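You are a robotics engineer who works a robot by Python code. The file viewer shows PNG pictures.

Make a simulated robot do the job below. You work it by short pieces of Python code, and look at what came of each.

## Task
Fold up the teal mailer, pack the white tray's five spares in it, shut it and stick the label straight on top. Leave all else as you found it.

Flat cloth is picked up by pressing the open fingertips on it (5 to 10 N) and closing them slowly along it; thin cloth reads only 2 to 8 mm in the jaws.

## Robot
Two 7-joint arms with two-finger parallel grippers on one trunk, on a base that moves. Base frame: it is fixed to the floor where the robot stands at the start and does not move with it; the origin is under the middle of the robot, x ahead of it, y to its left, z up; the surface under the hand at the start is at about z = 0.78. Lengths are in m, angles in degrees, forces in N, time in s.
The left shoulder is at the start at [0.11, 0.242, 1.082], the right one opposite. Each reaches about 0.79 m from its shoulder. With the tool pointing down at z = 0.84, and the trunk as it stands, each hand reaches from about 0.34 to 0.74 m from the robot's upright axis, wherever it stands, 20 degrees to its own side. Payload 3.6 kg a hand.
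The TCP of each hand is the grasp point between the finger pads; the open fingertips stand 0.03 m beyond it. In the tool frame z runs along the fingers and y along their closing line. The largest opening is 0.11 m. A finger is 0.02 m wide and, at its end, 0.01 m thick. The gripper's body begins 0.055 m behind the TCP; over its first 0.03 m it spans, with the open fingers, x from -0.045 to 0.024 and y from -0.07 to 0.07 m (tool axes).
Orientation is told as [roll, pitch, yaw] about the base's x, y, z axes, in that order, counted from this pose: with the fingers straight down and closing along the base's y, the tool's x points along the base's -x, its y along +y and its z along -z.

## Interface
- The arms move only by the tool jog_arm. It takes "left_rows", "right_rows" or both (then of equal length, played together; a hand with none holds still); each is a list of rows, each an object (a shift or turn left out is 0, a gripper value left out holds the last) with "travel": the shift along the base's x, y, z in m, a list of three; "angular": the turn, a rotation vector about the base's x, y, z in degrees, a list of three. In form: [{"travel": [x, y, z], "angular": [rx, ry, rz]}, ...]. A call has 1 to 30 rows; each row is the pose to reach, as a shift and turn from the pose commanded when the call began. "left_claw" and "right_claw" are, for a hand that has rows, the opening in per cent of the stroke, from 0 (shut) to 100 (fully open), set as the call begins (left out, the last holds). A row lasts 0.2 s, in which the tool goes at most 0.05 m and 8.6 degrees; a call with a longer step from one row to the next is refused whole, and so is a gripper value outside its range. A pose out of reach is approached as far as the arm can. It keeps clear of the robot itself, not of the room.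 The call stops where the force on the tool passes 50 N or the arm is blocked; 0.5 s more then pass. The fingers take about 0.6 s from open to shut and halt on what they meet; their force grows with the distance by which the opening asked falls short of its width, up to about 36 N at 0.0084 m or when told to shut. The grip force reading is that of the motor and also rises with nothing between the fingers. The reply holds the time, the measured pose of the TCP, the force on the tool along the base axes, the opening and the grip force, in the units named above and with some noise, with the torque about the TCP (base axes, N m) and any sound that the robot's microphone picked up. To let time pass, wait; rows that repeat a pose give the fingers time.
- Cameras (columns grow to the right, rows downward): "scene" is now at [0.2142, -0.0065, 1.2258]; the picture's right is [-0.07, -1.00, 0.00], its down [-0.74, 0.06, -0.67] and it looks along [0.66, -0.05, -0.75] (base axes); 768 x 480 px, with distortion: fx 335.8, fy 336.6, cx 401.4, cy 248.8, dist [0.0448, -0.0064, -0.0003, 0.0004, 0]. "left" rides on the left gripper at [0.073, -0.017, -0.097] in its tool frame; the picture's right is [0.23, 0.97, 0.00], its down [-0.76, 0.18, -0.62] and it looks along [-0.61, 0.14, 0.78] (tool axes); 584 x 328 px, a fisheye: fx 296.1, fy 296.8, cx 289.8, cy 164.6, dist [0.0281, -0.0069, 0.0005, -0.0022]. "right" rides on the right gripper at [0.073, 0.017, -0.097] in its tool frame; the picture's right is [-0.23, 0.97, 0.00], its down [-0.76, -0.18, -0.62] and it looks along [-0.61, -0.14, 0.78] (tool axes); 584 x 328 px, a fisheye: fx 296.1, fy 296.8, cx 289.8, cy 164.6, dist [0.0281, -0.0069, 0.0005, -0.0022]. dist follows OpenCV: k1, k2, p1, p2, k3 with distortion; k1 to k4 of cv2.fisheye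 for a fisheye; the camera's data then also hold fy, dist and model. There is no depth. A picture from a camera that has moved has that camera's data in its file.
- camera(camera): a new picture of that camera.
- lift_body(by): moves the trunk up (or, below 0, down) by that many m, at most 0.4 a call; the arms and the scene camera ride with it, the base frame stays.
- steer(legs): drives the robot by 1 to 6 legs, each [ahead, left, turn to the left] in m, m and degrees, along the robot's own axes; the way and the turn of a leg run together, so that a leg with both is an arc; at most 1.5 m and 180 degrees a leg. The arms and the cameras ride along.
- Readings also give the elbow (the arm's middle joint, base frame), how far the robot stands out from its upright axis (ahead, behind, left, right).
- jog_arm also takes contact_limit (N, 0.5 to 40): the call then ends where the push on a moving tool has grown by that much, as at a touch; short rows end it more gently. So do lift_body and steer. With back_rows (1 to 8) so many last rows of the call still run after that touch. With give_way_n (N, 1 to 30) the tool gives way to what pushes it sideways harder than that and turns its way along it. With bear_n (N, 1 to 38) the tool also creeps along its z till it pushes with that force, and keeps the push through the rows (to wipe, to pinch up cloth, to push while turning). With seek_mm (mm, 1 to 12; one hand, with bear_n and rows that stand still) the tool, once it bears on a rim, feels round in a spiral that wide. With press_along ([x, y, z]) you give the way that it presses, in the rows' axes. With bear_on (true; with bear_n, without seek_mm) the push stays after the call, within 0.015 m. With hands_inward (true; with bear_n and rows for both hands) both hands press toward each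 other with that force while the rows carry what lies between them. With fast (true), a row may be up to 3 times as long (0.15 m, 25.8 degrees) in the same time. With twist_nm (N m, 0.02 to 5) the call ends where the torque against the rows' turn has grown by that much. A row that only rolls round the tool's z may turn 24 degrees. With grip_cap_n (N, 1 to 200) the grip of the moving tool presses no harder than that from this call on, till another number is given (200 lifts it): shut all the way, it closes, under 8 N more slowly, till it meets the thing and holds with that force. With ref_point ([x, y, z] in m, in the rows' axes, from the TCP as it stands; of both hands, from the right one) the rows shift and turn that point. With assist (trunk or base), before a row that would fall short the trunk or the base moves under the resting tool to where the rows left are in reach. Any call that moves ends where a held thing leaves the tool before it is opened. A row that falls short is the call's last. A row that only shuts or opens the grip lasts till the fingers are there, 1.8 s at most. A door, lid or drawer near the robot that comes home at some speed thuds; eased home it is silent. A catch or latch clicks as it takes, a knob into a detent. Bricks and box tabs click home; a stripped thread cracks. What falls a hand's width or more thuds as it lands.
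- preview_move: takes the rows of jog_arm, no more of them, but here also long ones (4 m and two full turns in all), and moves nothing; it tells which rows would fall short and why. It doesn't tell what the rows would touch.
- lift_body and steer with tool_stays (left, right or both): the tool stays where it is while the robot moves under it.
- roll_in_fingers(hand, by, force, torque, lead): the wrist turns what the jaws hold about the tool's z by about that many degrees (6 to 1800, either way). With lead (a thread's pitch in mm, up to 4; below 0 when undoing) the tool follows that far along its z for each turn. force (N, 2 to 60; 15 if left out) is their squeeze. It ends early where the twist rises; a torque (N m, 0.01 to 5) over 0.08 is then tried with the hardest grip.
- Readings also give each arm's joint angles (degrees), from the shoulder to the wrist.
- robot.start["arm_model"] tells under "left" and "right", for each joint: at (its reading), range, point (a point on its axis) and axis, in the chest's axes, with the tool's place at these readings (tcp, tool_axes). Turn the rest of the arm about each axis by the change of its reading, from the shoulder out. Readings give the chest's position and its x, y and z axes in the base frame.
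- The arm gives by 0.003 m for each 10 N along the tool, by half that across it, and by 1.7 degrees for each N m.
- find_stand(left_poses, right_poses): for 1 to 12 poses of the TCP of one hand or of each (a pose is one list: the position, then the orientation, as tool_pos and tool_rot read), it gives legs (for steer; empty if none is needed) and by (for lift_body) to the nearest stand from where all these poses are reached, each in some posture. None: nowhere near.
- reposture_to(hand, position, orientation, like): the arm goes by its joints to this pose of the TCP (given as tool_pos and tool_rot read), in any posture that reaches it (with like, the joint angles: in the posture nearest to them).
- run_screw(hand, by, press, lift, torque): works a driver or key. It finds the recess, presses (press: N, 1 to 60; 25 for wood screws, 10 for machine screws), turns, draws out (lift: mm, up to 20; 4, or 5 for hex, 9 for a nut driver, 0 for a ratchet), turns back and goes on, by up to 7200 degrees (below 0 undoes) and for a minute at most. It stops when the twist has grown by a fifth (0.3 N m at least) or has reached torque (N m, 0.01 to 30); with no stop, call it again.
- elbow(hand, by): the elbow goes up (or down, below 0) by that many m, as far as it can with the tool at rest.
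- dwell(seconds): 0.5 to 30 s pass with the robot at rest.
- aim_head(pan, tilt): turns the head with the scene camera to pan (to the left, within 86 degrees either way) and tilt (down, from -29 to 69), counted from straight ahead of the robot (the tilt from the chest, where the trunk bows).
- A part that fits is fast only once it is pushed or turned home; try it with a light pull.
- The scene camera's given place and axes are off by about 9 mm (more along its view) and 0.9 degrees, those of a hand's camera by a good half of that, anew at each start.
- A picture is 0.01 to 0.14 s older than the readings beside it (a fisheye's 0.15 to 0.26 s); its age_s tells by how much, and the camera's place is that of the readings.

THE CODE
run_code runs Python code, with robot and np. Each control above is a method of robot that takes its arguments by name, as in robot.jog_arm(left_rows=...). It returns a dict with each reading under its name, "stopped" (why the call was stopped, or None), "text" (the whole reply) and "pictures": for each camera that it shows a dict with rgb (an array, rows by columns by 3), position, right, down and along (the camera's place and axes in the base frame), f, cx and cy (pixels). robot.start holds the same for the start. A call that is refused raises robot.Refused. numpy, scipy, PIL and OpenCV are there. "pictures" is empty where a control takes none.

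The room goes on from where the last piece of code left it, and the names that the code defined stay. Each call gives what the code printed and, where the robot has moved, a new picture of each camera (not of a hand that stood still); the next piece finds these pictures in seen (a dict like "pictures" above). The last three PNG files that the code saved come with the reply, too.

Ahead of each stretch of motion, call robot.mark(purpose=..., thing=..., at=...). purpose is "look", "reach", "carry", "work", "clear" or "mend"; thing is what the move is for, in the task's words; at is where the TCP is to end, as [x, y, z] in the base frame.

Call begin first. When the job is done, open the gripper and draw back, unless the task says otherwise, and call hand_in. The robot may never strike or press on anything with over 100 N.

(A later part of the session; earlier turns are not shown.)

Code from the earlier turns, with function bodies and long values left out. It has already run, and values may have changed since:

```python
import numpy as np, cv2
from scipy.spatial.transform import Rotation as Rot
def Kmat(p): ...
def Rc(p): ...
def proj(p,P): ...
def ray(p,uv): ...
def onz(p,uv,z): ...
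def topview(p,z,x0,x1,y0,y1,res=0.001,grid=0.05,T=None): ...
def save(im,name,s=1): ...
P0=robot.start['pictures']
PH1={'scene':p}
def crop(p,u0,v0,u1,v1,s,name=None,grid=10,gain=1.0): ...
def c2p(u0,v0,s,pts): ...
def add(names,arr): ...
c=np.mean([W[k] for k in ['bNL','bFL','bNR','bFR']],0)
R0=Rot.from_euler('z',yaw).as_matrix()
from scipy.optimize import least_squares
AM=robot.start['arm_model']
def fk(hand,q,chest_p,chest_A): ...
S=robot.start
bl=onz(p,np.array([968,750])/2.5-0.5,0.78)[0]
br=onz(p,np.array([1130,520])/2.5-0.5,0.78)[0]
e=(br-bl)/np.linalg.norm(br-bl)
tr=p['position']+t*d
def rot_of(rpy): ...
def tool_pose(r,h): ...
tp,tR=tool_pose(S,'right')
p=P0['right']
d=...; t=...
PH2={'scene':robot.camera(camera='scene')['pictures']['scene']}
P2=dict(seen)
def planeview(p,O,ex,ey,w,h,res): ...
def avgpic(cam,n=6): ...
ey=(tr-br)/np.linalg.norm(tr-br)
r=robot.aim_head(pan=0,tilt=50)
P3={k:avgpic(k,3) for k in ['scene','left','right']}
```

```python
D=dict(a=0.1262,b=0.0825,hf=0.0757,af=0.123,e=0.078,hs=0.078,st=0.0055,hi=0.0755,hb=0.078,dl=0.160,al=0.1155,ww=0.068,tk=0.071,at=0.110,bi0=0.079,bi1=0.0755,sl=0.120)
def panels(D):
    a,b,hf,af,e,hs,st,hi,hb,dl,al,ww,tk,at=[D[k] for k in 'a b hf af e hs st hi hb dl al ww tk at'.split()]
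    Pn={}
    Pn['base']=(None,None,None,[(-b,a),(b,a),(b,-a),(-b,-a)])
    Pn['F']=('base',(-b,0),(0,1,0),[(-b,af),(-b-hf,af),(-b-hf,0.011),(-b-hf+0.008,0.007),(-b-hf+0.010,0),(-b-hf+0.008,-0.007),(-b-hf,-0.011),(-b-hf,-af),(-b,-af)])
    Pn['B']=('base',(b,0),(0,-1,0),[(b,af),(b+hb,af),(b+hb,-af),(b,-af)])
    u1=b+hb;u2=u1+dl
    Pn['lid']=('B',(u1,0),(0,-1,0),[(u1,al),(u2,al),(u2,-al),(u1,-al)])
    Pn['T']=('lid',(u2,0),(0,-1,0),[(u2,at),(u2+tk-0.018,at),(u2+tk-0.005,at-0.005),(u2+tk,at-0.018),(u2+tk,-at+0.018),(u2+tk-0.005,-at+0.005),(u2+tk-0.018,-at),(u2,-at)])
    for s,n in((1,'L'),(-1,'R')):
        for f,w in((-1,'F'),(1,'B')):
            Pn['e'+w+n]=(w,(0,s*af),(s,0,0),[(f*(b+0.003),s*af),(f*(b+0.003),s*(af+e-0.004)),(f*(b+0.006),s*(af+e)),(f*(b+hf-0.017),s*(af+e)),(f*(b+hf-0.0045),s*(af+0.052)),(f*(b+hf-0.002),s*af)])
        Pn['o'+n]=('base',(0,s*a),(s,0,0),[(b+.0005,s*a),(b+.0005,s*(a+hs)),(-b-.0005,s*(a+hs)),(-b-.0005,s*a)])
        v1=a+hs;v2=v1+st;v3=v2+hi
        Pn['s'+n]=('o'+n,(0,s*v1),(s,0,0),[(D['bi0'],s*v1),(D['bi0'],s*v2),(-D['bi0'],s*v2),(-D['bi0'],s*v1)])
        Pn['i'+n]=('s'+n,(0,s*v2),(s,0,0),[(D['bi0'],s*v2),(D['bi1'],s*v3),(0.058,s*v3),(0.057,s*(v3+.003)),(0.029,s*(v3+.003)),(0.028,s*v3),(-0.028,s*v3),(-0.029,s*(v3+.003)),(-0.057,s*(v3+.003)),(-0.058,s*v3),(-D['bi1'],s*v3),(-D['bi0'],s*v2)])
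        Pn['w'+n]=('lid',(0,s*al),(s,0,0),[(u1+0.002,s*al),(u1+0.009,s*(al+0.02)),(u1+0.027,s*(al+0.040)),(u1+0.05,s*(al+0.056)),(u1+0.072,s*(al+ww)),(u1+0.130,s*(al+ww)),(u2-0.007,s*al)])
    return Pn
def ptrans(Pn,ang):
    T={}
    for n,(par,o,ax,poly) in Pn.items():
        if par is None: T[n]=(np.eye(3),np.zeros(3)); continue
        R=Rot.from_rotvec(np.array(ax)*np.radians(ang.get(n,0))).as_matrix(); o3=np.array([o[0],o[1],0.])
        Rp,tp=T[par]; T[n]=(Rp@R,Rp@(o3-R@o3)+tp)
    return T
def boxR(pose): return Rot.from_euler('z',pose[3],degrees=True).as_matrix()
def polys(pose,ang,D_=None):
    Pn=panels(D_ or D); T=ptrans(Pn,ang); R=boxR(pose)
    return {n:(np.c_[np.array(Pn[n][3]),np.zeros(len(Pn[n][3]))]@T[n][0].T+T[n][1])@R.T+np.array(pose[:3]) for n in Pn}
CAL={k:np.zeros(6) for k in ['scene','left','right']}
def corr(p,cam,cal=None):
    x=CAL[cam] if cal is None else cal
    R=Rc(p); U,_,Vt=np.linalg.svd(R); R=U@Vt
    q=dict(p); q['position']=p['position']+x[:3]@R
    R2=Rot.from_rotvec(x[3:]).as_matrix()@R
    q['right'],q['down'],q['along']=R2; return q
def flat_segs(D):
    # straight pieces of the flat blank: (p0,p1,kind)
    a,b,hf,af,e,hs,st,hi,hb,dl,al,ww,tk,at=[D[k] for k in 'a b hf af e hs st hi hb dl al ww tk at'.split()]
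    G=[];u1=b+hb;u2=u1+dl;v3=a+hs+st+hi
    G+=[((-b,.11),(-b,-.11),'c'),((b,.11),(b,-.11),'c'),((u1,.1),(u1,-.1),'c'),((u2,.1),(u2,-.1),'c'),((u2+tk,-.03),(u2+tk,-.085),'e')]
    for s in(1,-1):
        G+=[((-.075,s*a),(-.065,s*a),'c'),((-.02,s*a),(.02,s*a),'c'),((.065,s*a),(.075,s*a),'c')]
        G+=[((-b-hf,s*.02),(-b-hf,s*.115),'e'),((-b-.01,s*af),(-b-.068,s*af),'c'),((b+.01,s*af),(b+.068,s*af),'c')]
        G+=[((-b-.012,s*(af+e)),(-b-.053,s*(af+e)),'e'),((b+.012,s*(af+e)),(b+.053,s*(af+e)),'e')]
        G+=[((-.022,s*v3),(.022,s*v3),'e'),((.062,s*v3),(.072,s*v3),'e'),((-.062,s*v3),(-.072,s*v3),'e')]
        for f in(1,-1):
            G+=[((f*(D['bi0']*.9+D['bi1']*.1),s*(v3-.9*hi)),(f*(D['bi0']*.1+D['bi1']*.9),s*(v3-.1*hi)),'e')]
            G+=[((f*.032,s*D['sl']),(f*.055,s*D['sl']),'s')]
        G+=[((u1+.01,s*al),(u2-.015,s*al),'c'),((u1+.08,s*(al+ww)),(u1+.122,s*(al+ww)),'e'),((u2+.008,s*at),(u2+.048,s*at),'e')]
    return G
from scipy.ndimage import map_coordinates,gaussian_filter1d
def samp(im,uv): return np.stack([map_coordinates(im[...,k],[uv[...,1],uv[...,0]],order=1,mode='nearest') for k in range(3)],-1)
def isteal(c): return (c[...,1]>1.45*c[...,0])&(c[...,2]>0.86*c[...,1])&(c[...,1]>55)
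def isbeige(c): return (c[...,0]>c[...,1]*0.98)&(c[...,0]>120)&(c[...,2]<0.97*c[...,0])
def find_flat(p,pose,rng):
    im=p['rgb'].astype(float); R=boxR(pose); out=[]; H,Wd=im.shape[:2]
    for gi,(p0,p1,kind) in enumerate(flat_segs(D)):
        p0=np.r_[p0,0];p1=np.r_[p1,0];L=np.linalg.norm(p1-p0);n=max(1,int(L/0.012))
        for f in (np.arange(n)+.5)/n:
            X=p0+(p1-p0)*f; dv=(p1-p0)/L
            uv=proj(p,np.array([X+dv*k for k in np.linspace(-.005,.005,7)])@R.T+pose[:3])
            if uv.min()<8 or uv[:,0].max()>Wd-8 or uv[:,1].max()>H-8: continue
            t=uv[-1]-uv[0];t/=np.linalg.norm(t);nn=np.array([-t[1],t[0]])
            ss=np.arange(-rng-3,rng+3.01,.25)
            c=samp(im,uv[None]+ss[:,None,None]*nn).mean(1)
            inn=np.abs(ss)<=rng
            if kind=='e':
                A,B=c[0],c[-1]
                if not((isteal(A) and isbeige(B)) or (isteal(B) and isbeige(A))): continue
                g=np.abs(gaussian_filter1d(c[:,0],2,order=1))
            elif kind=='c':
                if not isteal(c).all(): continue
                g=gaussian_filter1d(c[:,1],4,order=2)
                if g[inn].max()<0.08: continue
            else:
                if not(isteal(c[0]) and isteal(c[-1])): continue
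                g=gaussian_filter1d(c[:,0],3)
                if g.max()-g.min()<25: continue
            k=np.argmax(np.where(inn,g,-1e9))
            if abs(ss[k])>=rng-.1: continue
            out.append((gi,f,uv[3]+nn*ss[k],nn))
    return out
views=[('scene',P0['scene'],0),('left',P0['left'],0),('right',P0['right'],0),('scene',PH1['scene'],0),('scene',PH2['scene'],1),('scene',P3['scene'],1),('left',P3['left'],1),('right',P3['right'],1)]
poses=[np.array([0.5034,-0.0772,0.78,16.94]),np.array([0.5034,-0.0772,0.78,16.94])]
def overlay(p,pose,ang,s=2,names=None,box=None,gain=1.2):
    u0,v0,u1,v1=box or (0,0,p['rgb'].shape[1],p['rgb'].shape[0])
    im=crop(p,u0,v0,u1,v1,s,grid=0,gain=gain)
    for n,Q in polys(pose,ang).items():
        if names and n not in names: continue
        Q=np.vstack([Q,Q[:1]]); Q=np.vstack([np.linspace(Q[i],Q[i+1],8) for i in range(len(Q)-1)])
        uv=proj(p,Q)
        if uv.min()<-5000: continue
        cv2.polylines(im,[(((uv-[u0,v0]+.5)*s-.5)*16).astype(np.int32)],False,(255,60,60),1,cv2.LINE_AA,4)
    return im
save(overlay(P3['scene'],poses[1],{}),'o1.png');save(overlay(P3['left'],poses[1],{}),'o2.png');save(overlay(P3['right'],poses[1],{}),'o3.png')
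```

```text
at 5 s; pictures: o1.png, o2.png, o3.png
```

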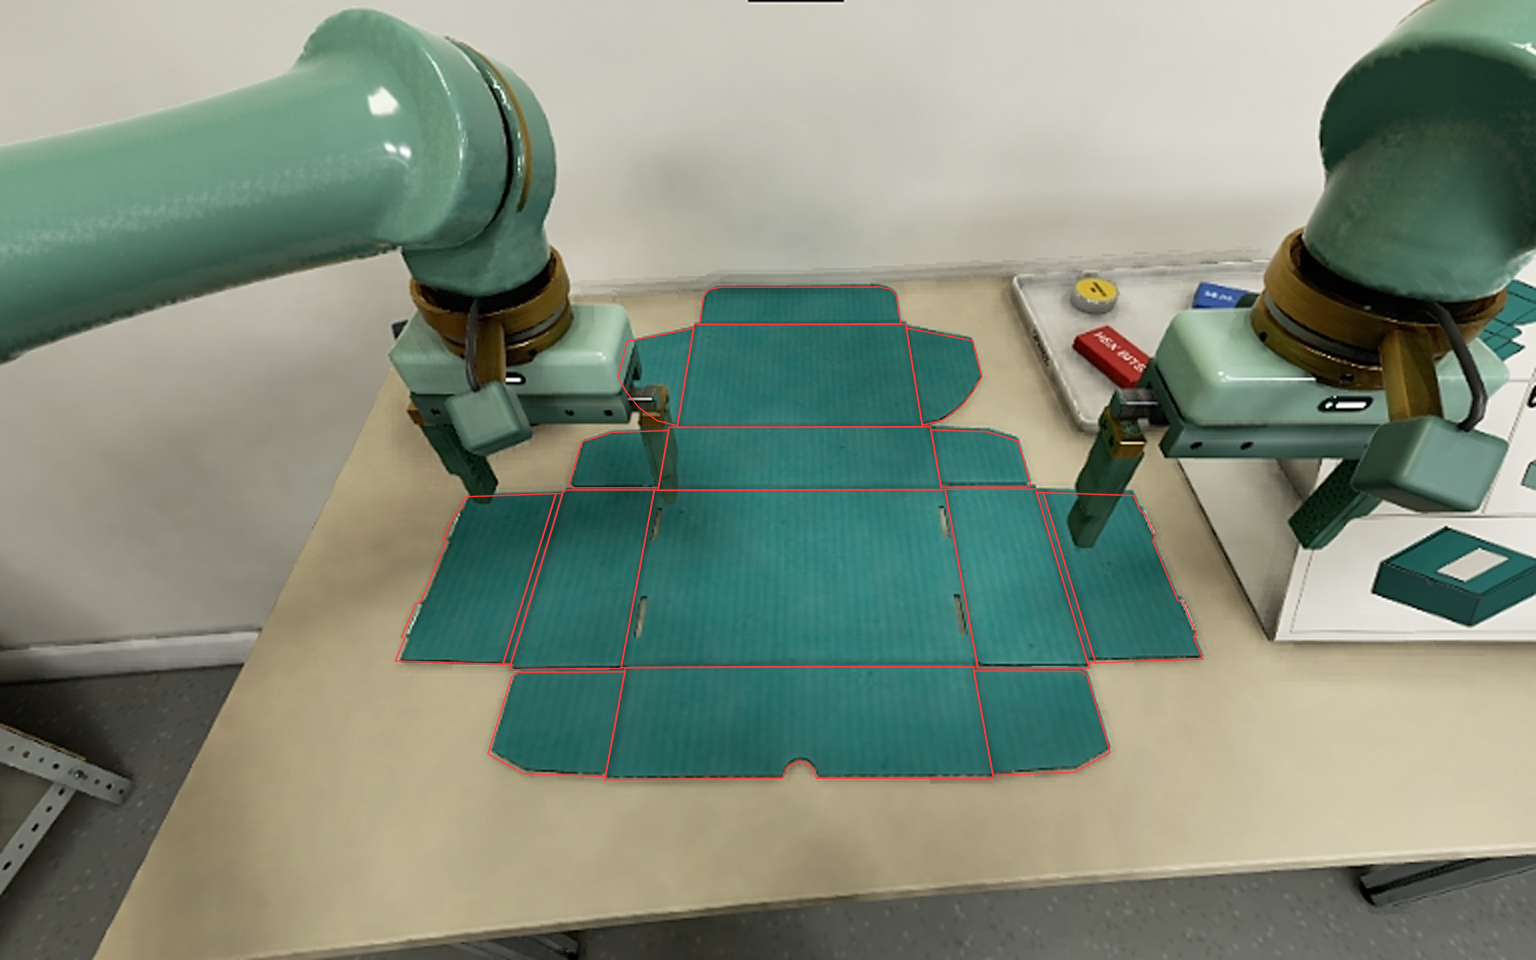

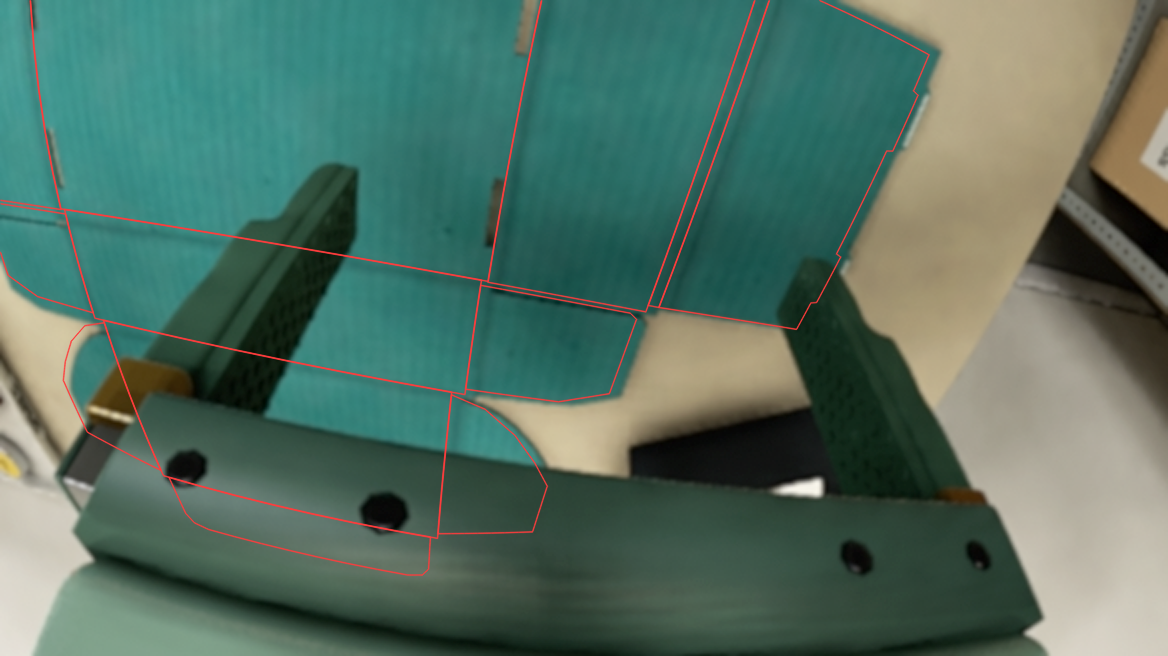

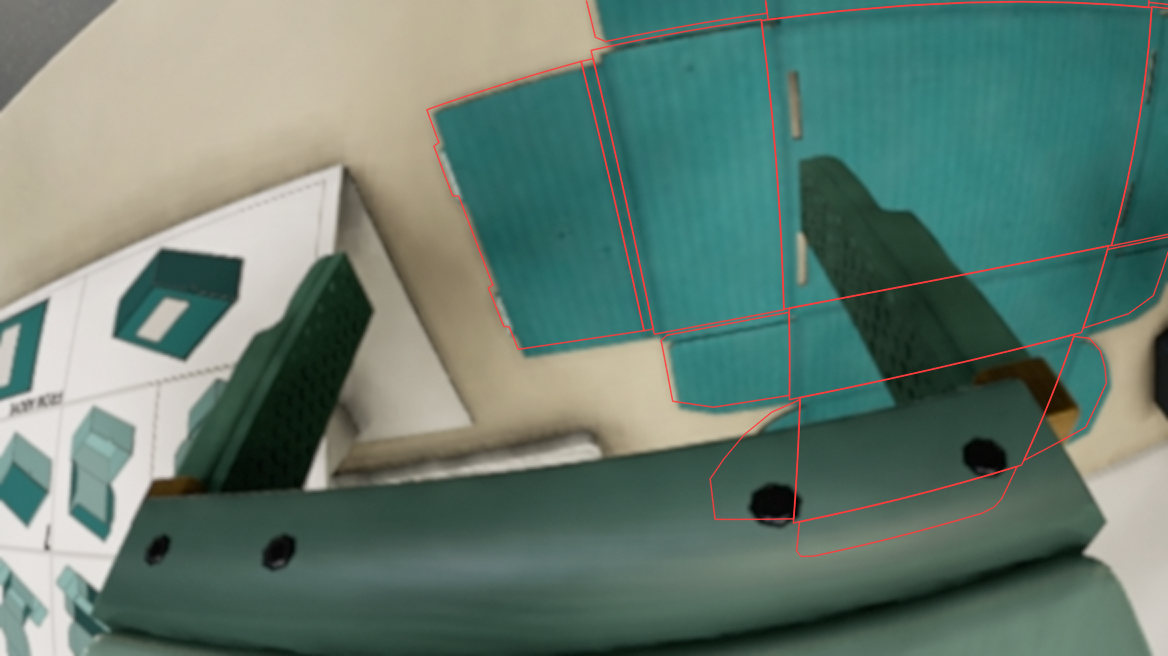

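```python
def fcorners(r,h,xs=(0.01,-0.01),w=None):
    tp,tR=tool_pose(r,h); w=r[h+'_grip_width']/2 if w is None else w
    return np.array([tp+tR@np.array([x,s*w,0.03]) for s in(1,-1) for x in xs])
R3=r
def cropmark(p,cen,half,s,marks,gain=1.8):
    u0,v0=int(cen[0]-half),int(cen[1]-half)
    im=crop(p,u0,v0,u0+2*half,v0+2*half,s,gain=gain,grid=5)
    for m in marks: cv2.drawMarker(im,tuple(((m-[u0,v0]+.5)*s).astype(int).tolist()),(255,0,0),cv2.MARKER_CROSS,9,1)
    return im
ims=[]
for h in ['left','right']:
    uv=proj(P3[h],fcorners(R3,h)); print(h,uv.round(1).tolist())
    ims.append(np.hstack([cropmark(P3[h],uv[i:i+2].mean(0),30,10,uv[i:i+2]) for i in(0,2)]))
save(np.vstack(ims),'o1.png')
ims=[]
for h in ['left','right']:
    uv=proj(P0['scene'],fcorners(S,h)); print(h,uv.round(1).tolist())
    ims.append(np.hstack([cropmark(P0['scene'],uv[i:i+2].mean(0),20,15,uv[i:i+2]) for i in(0,2)]))
save(np.vstack(ims),'o2.png')
```

```text
left [[396.5, 130.2], [381.9, 159.4], [184.5, 86.2], [183.1, 121.1]]
right [[400.3, 82.5], [401.6, 118.3], [183.2, 127.7], [198.1, 157.8]]
left [[213.4, 272.9], [218.0, 260.7], [302.5, 267.7], [304.3, 255.9]]
right [[518.6, 275.5], [513.3, 261.8], [615.4, 270.2], [606.8, 256.7]]
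at 5 s; pictures: o1.png, o2.png
```

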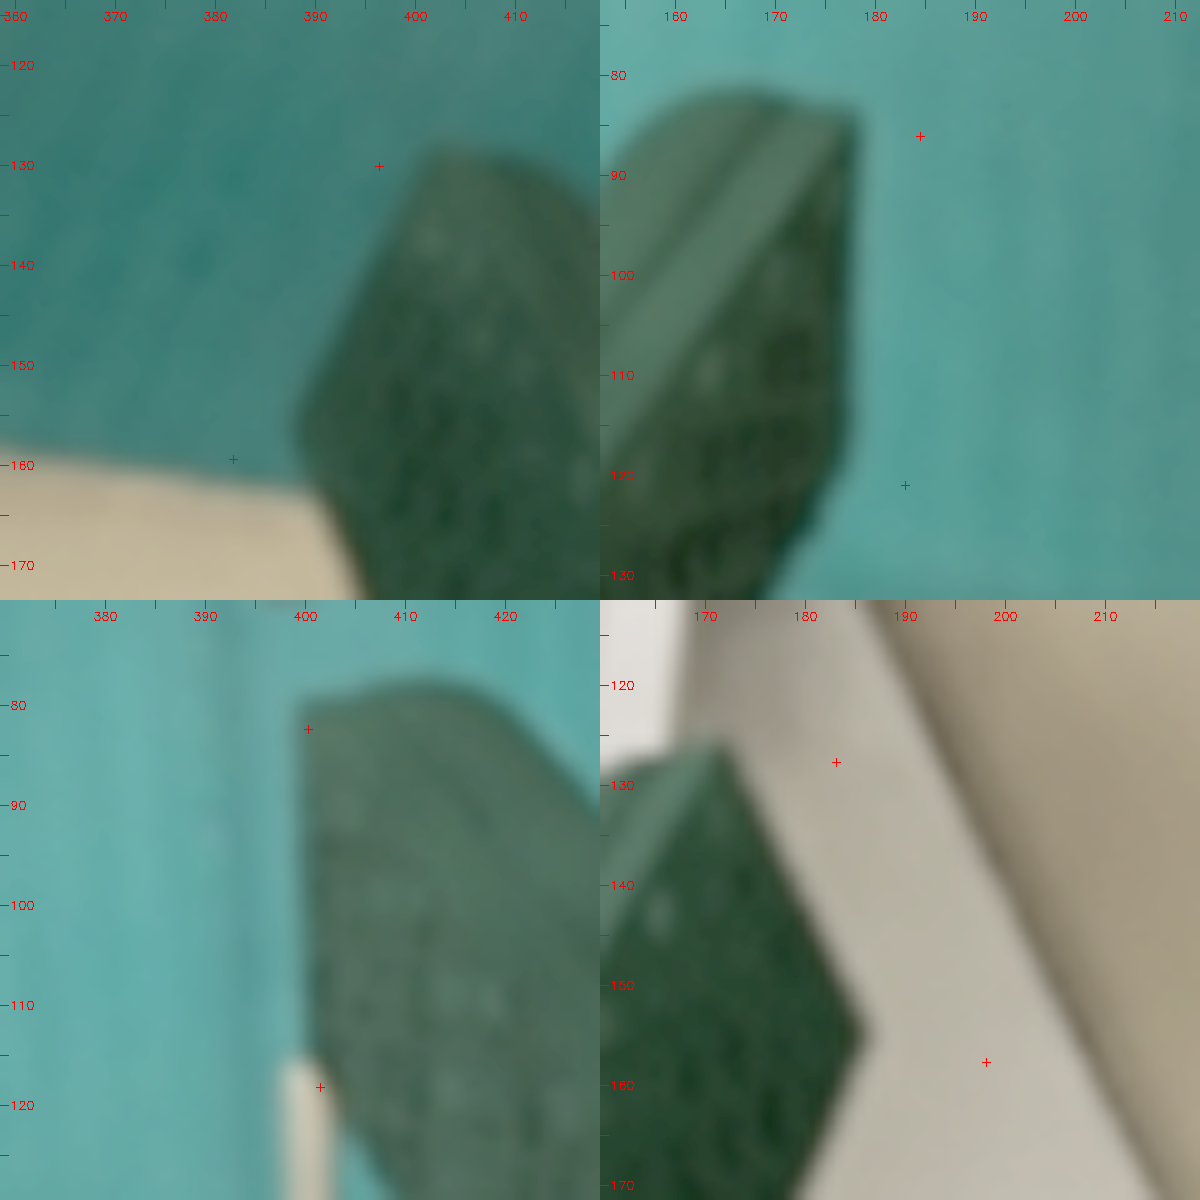

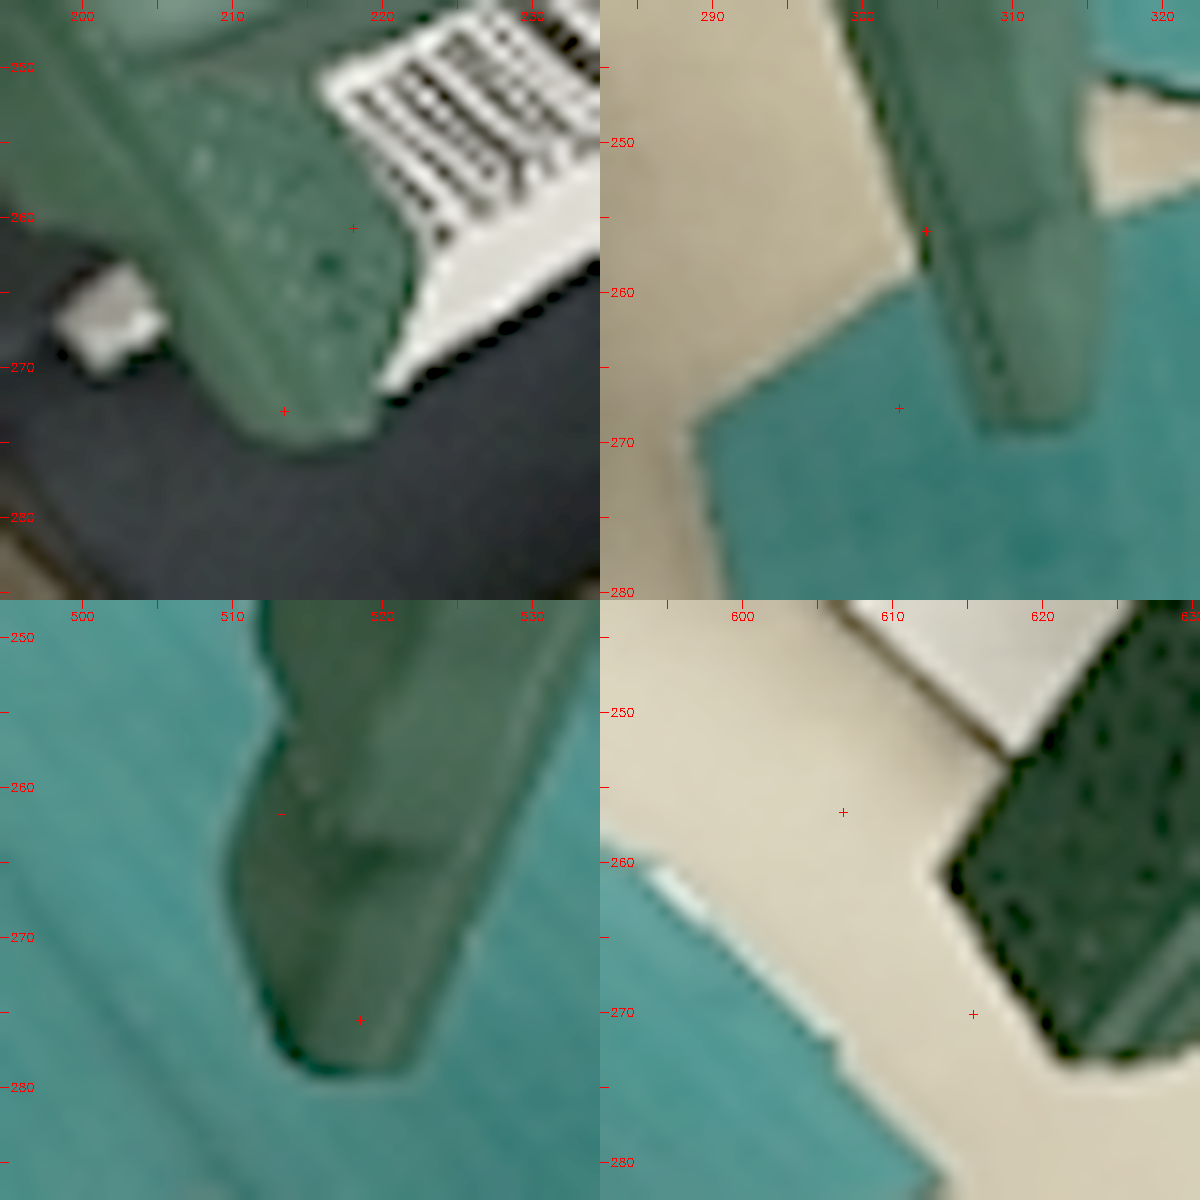

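```python
FO=[('left',P3['left'],R3,'left',[0,1,2,3],[(401.5,127.5),(387.8,156),(178.5,83.3),(177.2,118)]),
('right',P3['right'],R3,'right',[0,1,2,3],[(399.5,79.3),(400.5,115),(172,125.5),(186.3,154.7)]),
('scene',P0['scene'],S,'left',[0,1,2],[(219,274.3),(222.5,262.5),(308,269.5)]),
('scene',P0['scene'],S,'right',[0,2,3],[(522,279.2),(621.3,273.3),(613.3,260.7)])]
keys=list(D.keys()); D0=dict(D); cams=['scene','left','right']
def tool_from_cam(p,h):
    # tool pose implied by the picture's own camera data
    s=-1 if h=='left' else 1
    p0=P0[h]; tp0,tR0=tool_pose(S,h)
    Rrel=Rc(p0)@tR0; tR=Rc(p).T@Rrel
    return p['position']-tR@((p0['position']-tp0)@tR0),tR
def unpack(x):
    cal={k:x[6*i:6*i+6] for i,k in enumerate(cams)}
    ps=[np.array([x[18],x[19],x[24],x[20]]),np.array([x[21],x[22],x[24],x[23]])]
    Dn=dict(zip(keys,x[25:25+len(keys)])); fo=x[25+len(keys):25+len(keys)+3]
    jit=x[28+len(keys):].reshape(-1,6)
    return cal,ps,Dn,fo,jit
x=np.r_[np.zeros(18),poses[0][[0,1,3]],poses[1][[0,1,3]],0.78,[D[k] for k in keys],0.002,0,0,np.zeros(6*len(views))]
for it,rng in enumerate([8,5,3,2.5]):
    cal,ps,Dn,fo,jit=unpack(x); D.update(Dn)
    obs=[find_flat(corr(p,cn,cal[cn]+jit[i]),ps[k],rng if cn!='scene' else min(rng,3)) for i,(cn,p,k) in enumerate(views)]
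    def res(x,split=False):
        cal,ps,Dn,fo,jit=unpack(x); G=flat_segs(Dn); out=[]
        for i,((cn,p,k),ob) in enumerate(zip(views,obs)):
            X=np.array([np.r_[np.array(G[g][0])*(1-f)+np.array(G[g][1])*f,0] for g,f,_,_ in ob])@boxR(ps[k]).T+ps[k][:3]
            uv=proj(corr(p,cn,cal[cn]+jit[i]),X)
            out.append(((uv-np.array([o[2] for o in ob]))*np.array([o[3] for o in ob])).sum(1)/0.6)
        for cn,p,r_,h,idx,uv in FO:
            tp,tR=tool_pose(r_,h) if cn=='scene' else tool_from_cam(p,h)
            X=np.array([tp+tR@np.array([xx,s*(0.055+fo[0]),0.03+fo[1]]) for s in(1,-1) for xx in(0.01+fo[2],-0.01-fo[2])])[idx]
            out.append((proj(corr(p,cn,cal[cn]),X)-np.array(uv)).ravel()/0.5)
        for cn in cams:
            sc=1 if cn=='scene' else .55
            out.append(cal[cn]/(sc*np.array([.005,.005,.008,.009,.009,.009])))
        out.append(fo/np.array([.002,.001,.0005])); out.append((ps[0]-ps[1])[[0,1,3]]/np.array([.002,.002,.2]))
        out.append((jit/np.array([.0004]*3+[.001]*3)).ravel())
        out.append(np.array([(Dn[k]-D0[k])/0.003 for k in keys]+[(Dn['st']-0.0055)/0.0003]))
        return out if split else np.concatenate(out)
    so=least_squares(res,x,loss='soft_l1',x_scale='jac'); x=so.x
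    print([(len(o),round(float(np.median(abs(q))*.6),2)) for o,q in zip(obs,res(x,True))])
cal,ps,Dn,fo,jit=unpack(x); D.update(Dn); CAL.update(cal)
print({k:np.r_[v[:3]*1000,np.degrees(v[3:])].round(2) for k,v in cal.items()}); print(ps,fo); print({k:round(v*1000,1) for k,v in Dn.items()})
print([ (q*.5).round(1) for q in res(x,True)[8:12]])
cov=np.linalg.inv(so.jac.T@so.jac); print(np.sqrt(np.diag(cov))[18:25])
BOX=ps[1].copy()
for i,k in enumerate(cams): save(overlay(corr(P3[k],k),BOX,{}),'o%d.png'%(i+1))
```

```text
[(182, 0.11), (45, 0.17), (77, 0.14), (95, 0.14), (88, 0.15), (175, 0.15), (57, 0.29), (56, 0.18)]
[(180, 0.03), (52, 0.24), (76, 0.12), (95, 0.22), (90, 0.21), (178, 0.22), (56, 0.28), (57, 0.2)]
[(180, 0.02), (50, 0.25), (78, 0.18), (95, 0.22), (90, 0.22), (178, 0.23), (58, 0.25), (61, 0.2)]
[(181, 0.02), (50, 0.23), (79, 0.21), (95, 0.21), (90, 0.2), (179, 0.23), (57, 0.25), (61, 0.23)]
{'scene': array([-0.53, -5.68, -0.95,  0.3 ,  0.64,  0.21]), 'left': array([-0.51, -1.19,  1.73,  0.66,  0.02, -0.5 ]), 'right': array([ 3.05,  0.79,  4.55,  0.21, -0.24,  0.53])}
[array([ 0.50613599, -0.07067846,  0.7826601 , 17.50655058]), array([ 0.50598005, -0.07100242,  0.7826601 , 17.46208509])] [ 0.00105    -0.00024967 -0.00051898]
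{'a': np.float64(126.0), 'b': np.float64(82.4), 'hf': np.float64(77.2), 'af': np.float64(123.1), 'e': np.float64(78.0), 'hs': np.float64(77.9), 'st': np.float64(5.5), 'hi': np.float64(75.4), 'hb': np.float64(76.7), 'dl': np.float64(160.9), 'al': np.float64(114.5), 'ww': np.float64(67.8), 'tk': np.float64(71.5), 'at': np.float64(109.8), 'bi0': np.float64(80.1), 'bi1': np.float64(77.2), 'sl': np.float64(119.3)}
[array([ 0.5,  0.1, -0.2,  0.3, -0.4, -0.1,  0.2, -0.4]), array([-0. ,  0.7, -0.2,  0.4,  0.1, -0.3,  0.4, -0.2]), array([-0.5,  0. ,  0.3,  0.3,  0. , -0.1]), array([-0.1, -0.3,  0.2,  0.5, -0. ,  0.1])]
[0.00065582 0.00036642 0.06732298 0.00068492 0.00044569 0.07153935
 0.00135883]
at 5 s; pictures: o1.png, o2.png, o3.png
```

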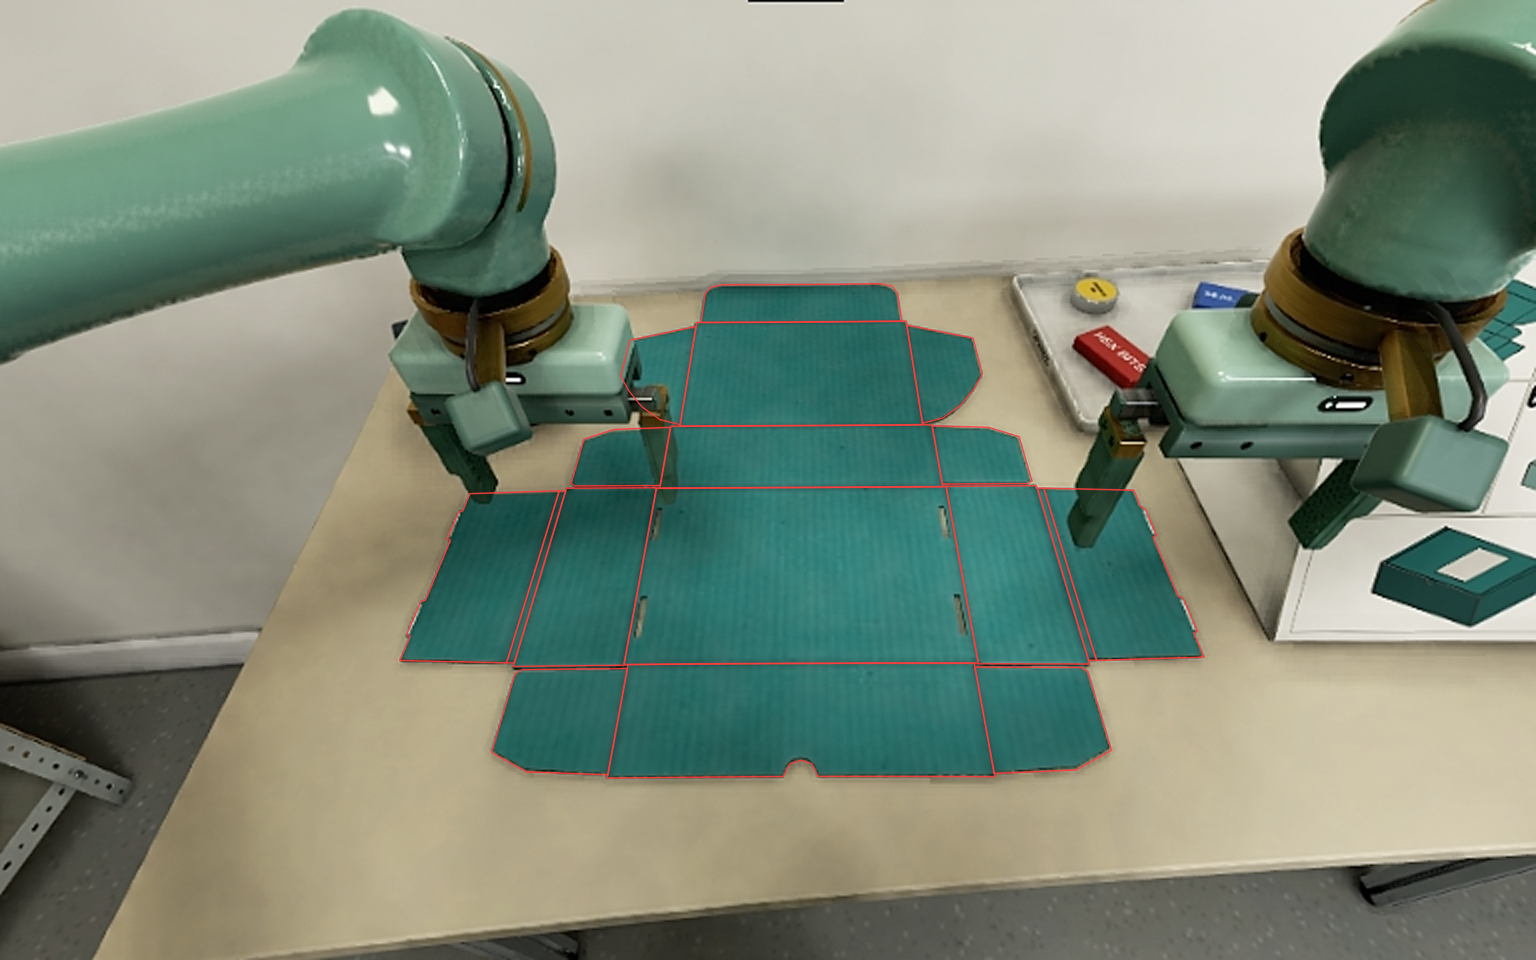

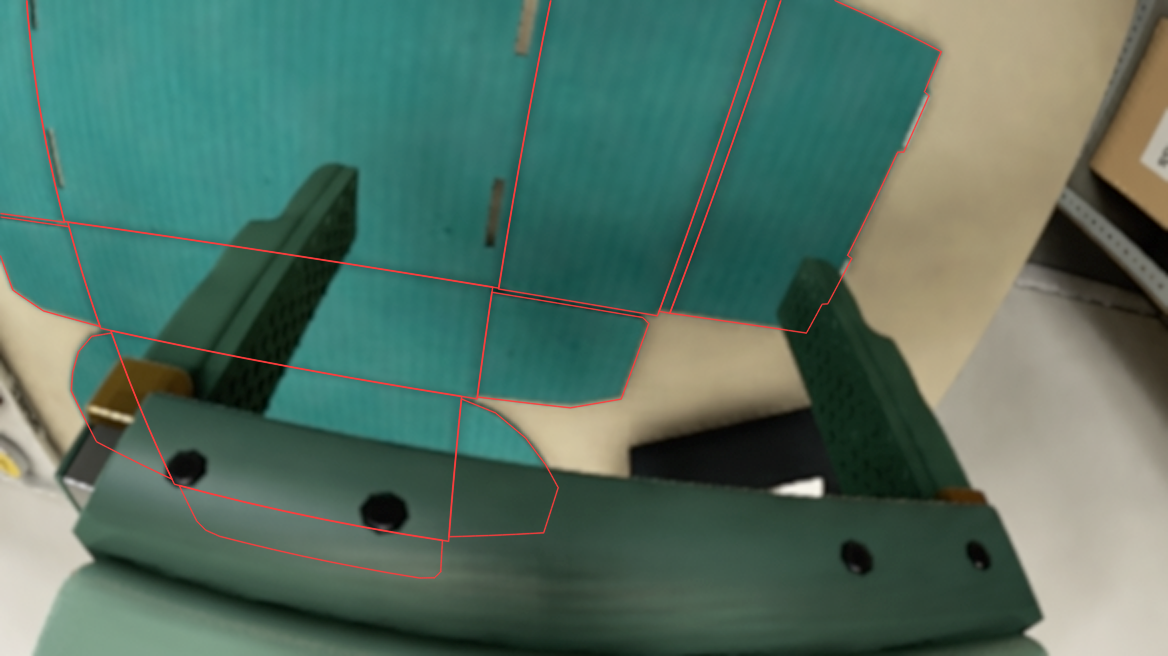

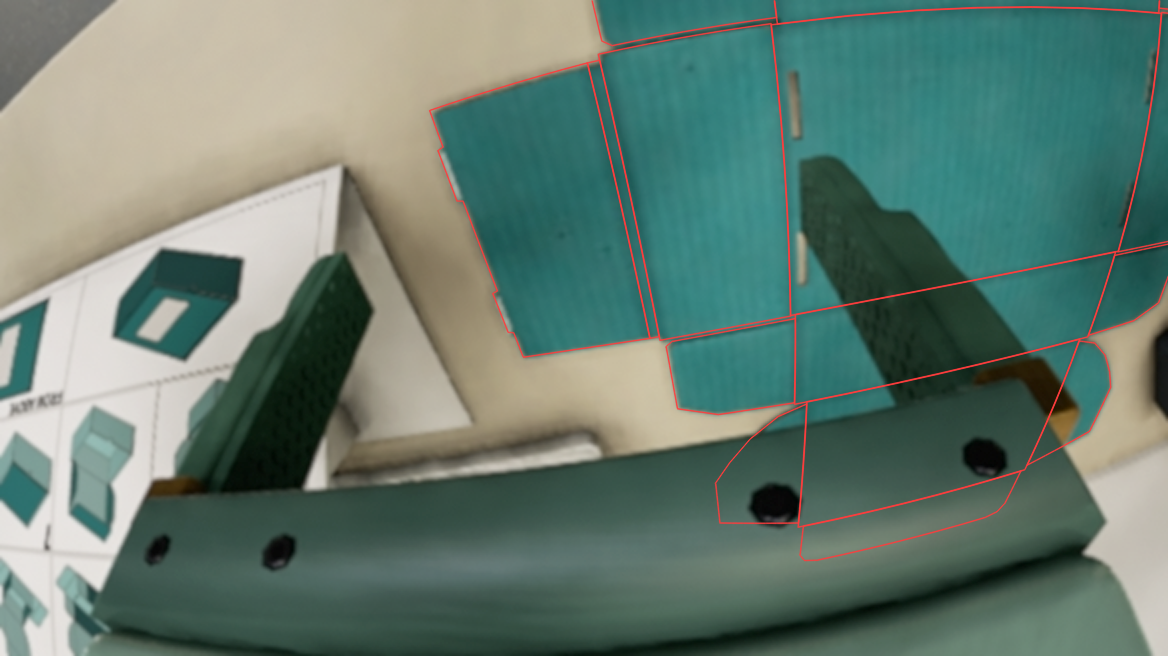

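```python
import itertools
from scipy.spatial.transform import Slerp
from scipy.spatial import cKDTree
def hand_boxes(h,w):
    s=-1 if h=='left' else 1; B=[]
    I=np.eye(3)
    def bx(x,y,z,n): B.append((np.array([np.mean(x),np.mean(y),np.mean(z)]),np.abs([x[1]-x[0],y[1]-y[0],z[1]-z[0]])/2,I,n))
    for k in(1,-1):
        bx((-.01,.01),(k*w/2,k*(w/2+.010)),(.005,.03),'tip'); bx((-.01,.01),(k*w/2,k*(w/2+.016)),(-.075,.005),'finger')
    bx((-.045,.024),(-.066,.066),(-.085,-.055),'body'); bx((-.045,.03),(-.07,.07),(-.108,-.08),'body')
    bx((-.043,.043),(-.043,.043),(-.135,-.108),'wrist')
    Rr=(Rc(P0[h])@tool_pose(S,h)[1]).T
    B.append((np.array([.073,s*.017,-.097])-0.012*Rr[:,2],np.array([.018,.018,.015]),Rr,'cam'))
    bx((.04,.085),(s*.017-.01,s*.017+.01),(-.135,-.11),'cam')
    return B
def draw_hand(im,p,tp,tR,h,w,s,off=(0,0)):
    for c_,hs,R_,n in hand_boxes(h,w):
        V=np.array(list(itertools.product((-1,1),repeat=3)))
        uv=(proj(p,((V*hs)@R_.T+c_)@tR.T+tp)-off+.5)*s
        for i in range(8):
            for j in range(i):
                if abs(V[i]-V[j]).sum()==2: cv2.line(im,tuple(uv[i].astype(int).tolist()),tuple(uv[j].astype(int).tolist()),(255,255,0),1,cv2.LINE_AA)
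p=corr(P3['scene'],'scene'); im=crop(p,150,0,768,300,3,grid=0)
for h in['left','right']: draw_hand(im,p,*tool_pose(R3,h),h,0.11,3,(150,0))
save(im,'o1.png')
p=corr(PH2['scene'],'scene'); im=crop(p,200,90,640,400,3,grid=0)
draw_hand(im,p,*tool_pose(R3,'right'),'right',0.11,3,(200,90))
_,_,Pj,_=fk('right',R3['right_joint angles'],np.array(R3['chest position']),R3['chest axes'])
for q in (proj(p,Pj)-[200,90])*3: cv2.circle(im,tuple(q.astype(int).tolist()),5,(255,0,0),-1)
save(im,'o2.png')
print(np.linalg.norm(Pj-p['position'],axis=1))
```

```text
[0.21554836 0.25409954 0.29360853 0.4408093  0.39181381 0.30431029
 0.32829685]
at 5 s; pictures: o1.png, o2.png
```

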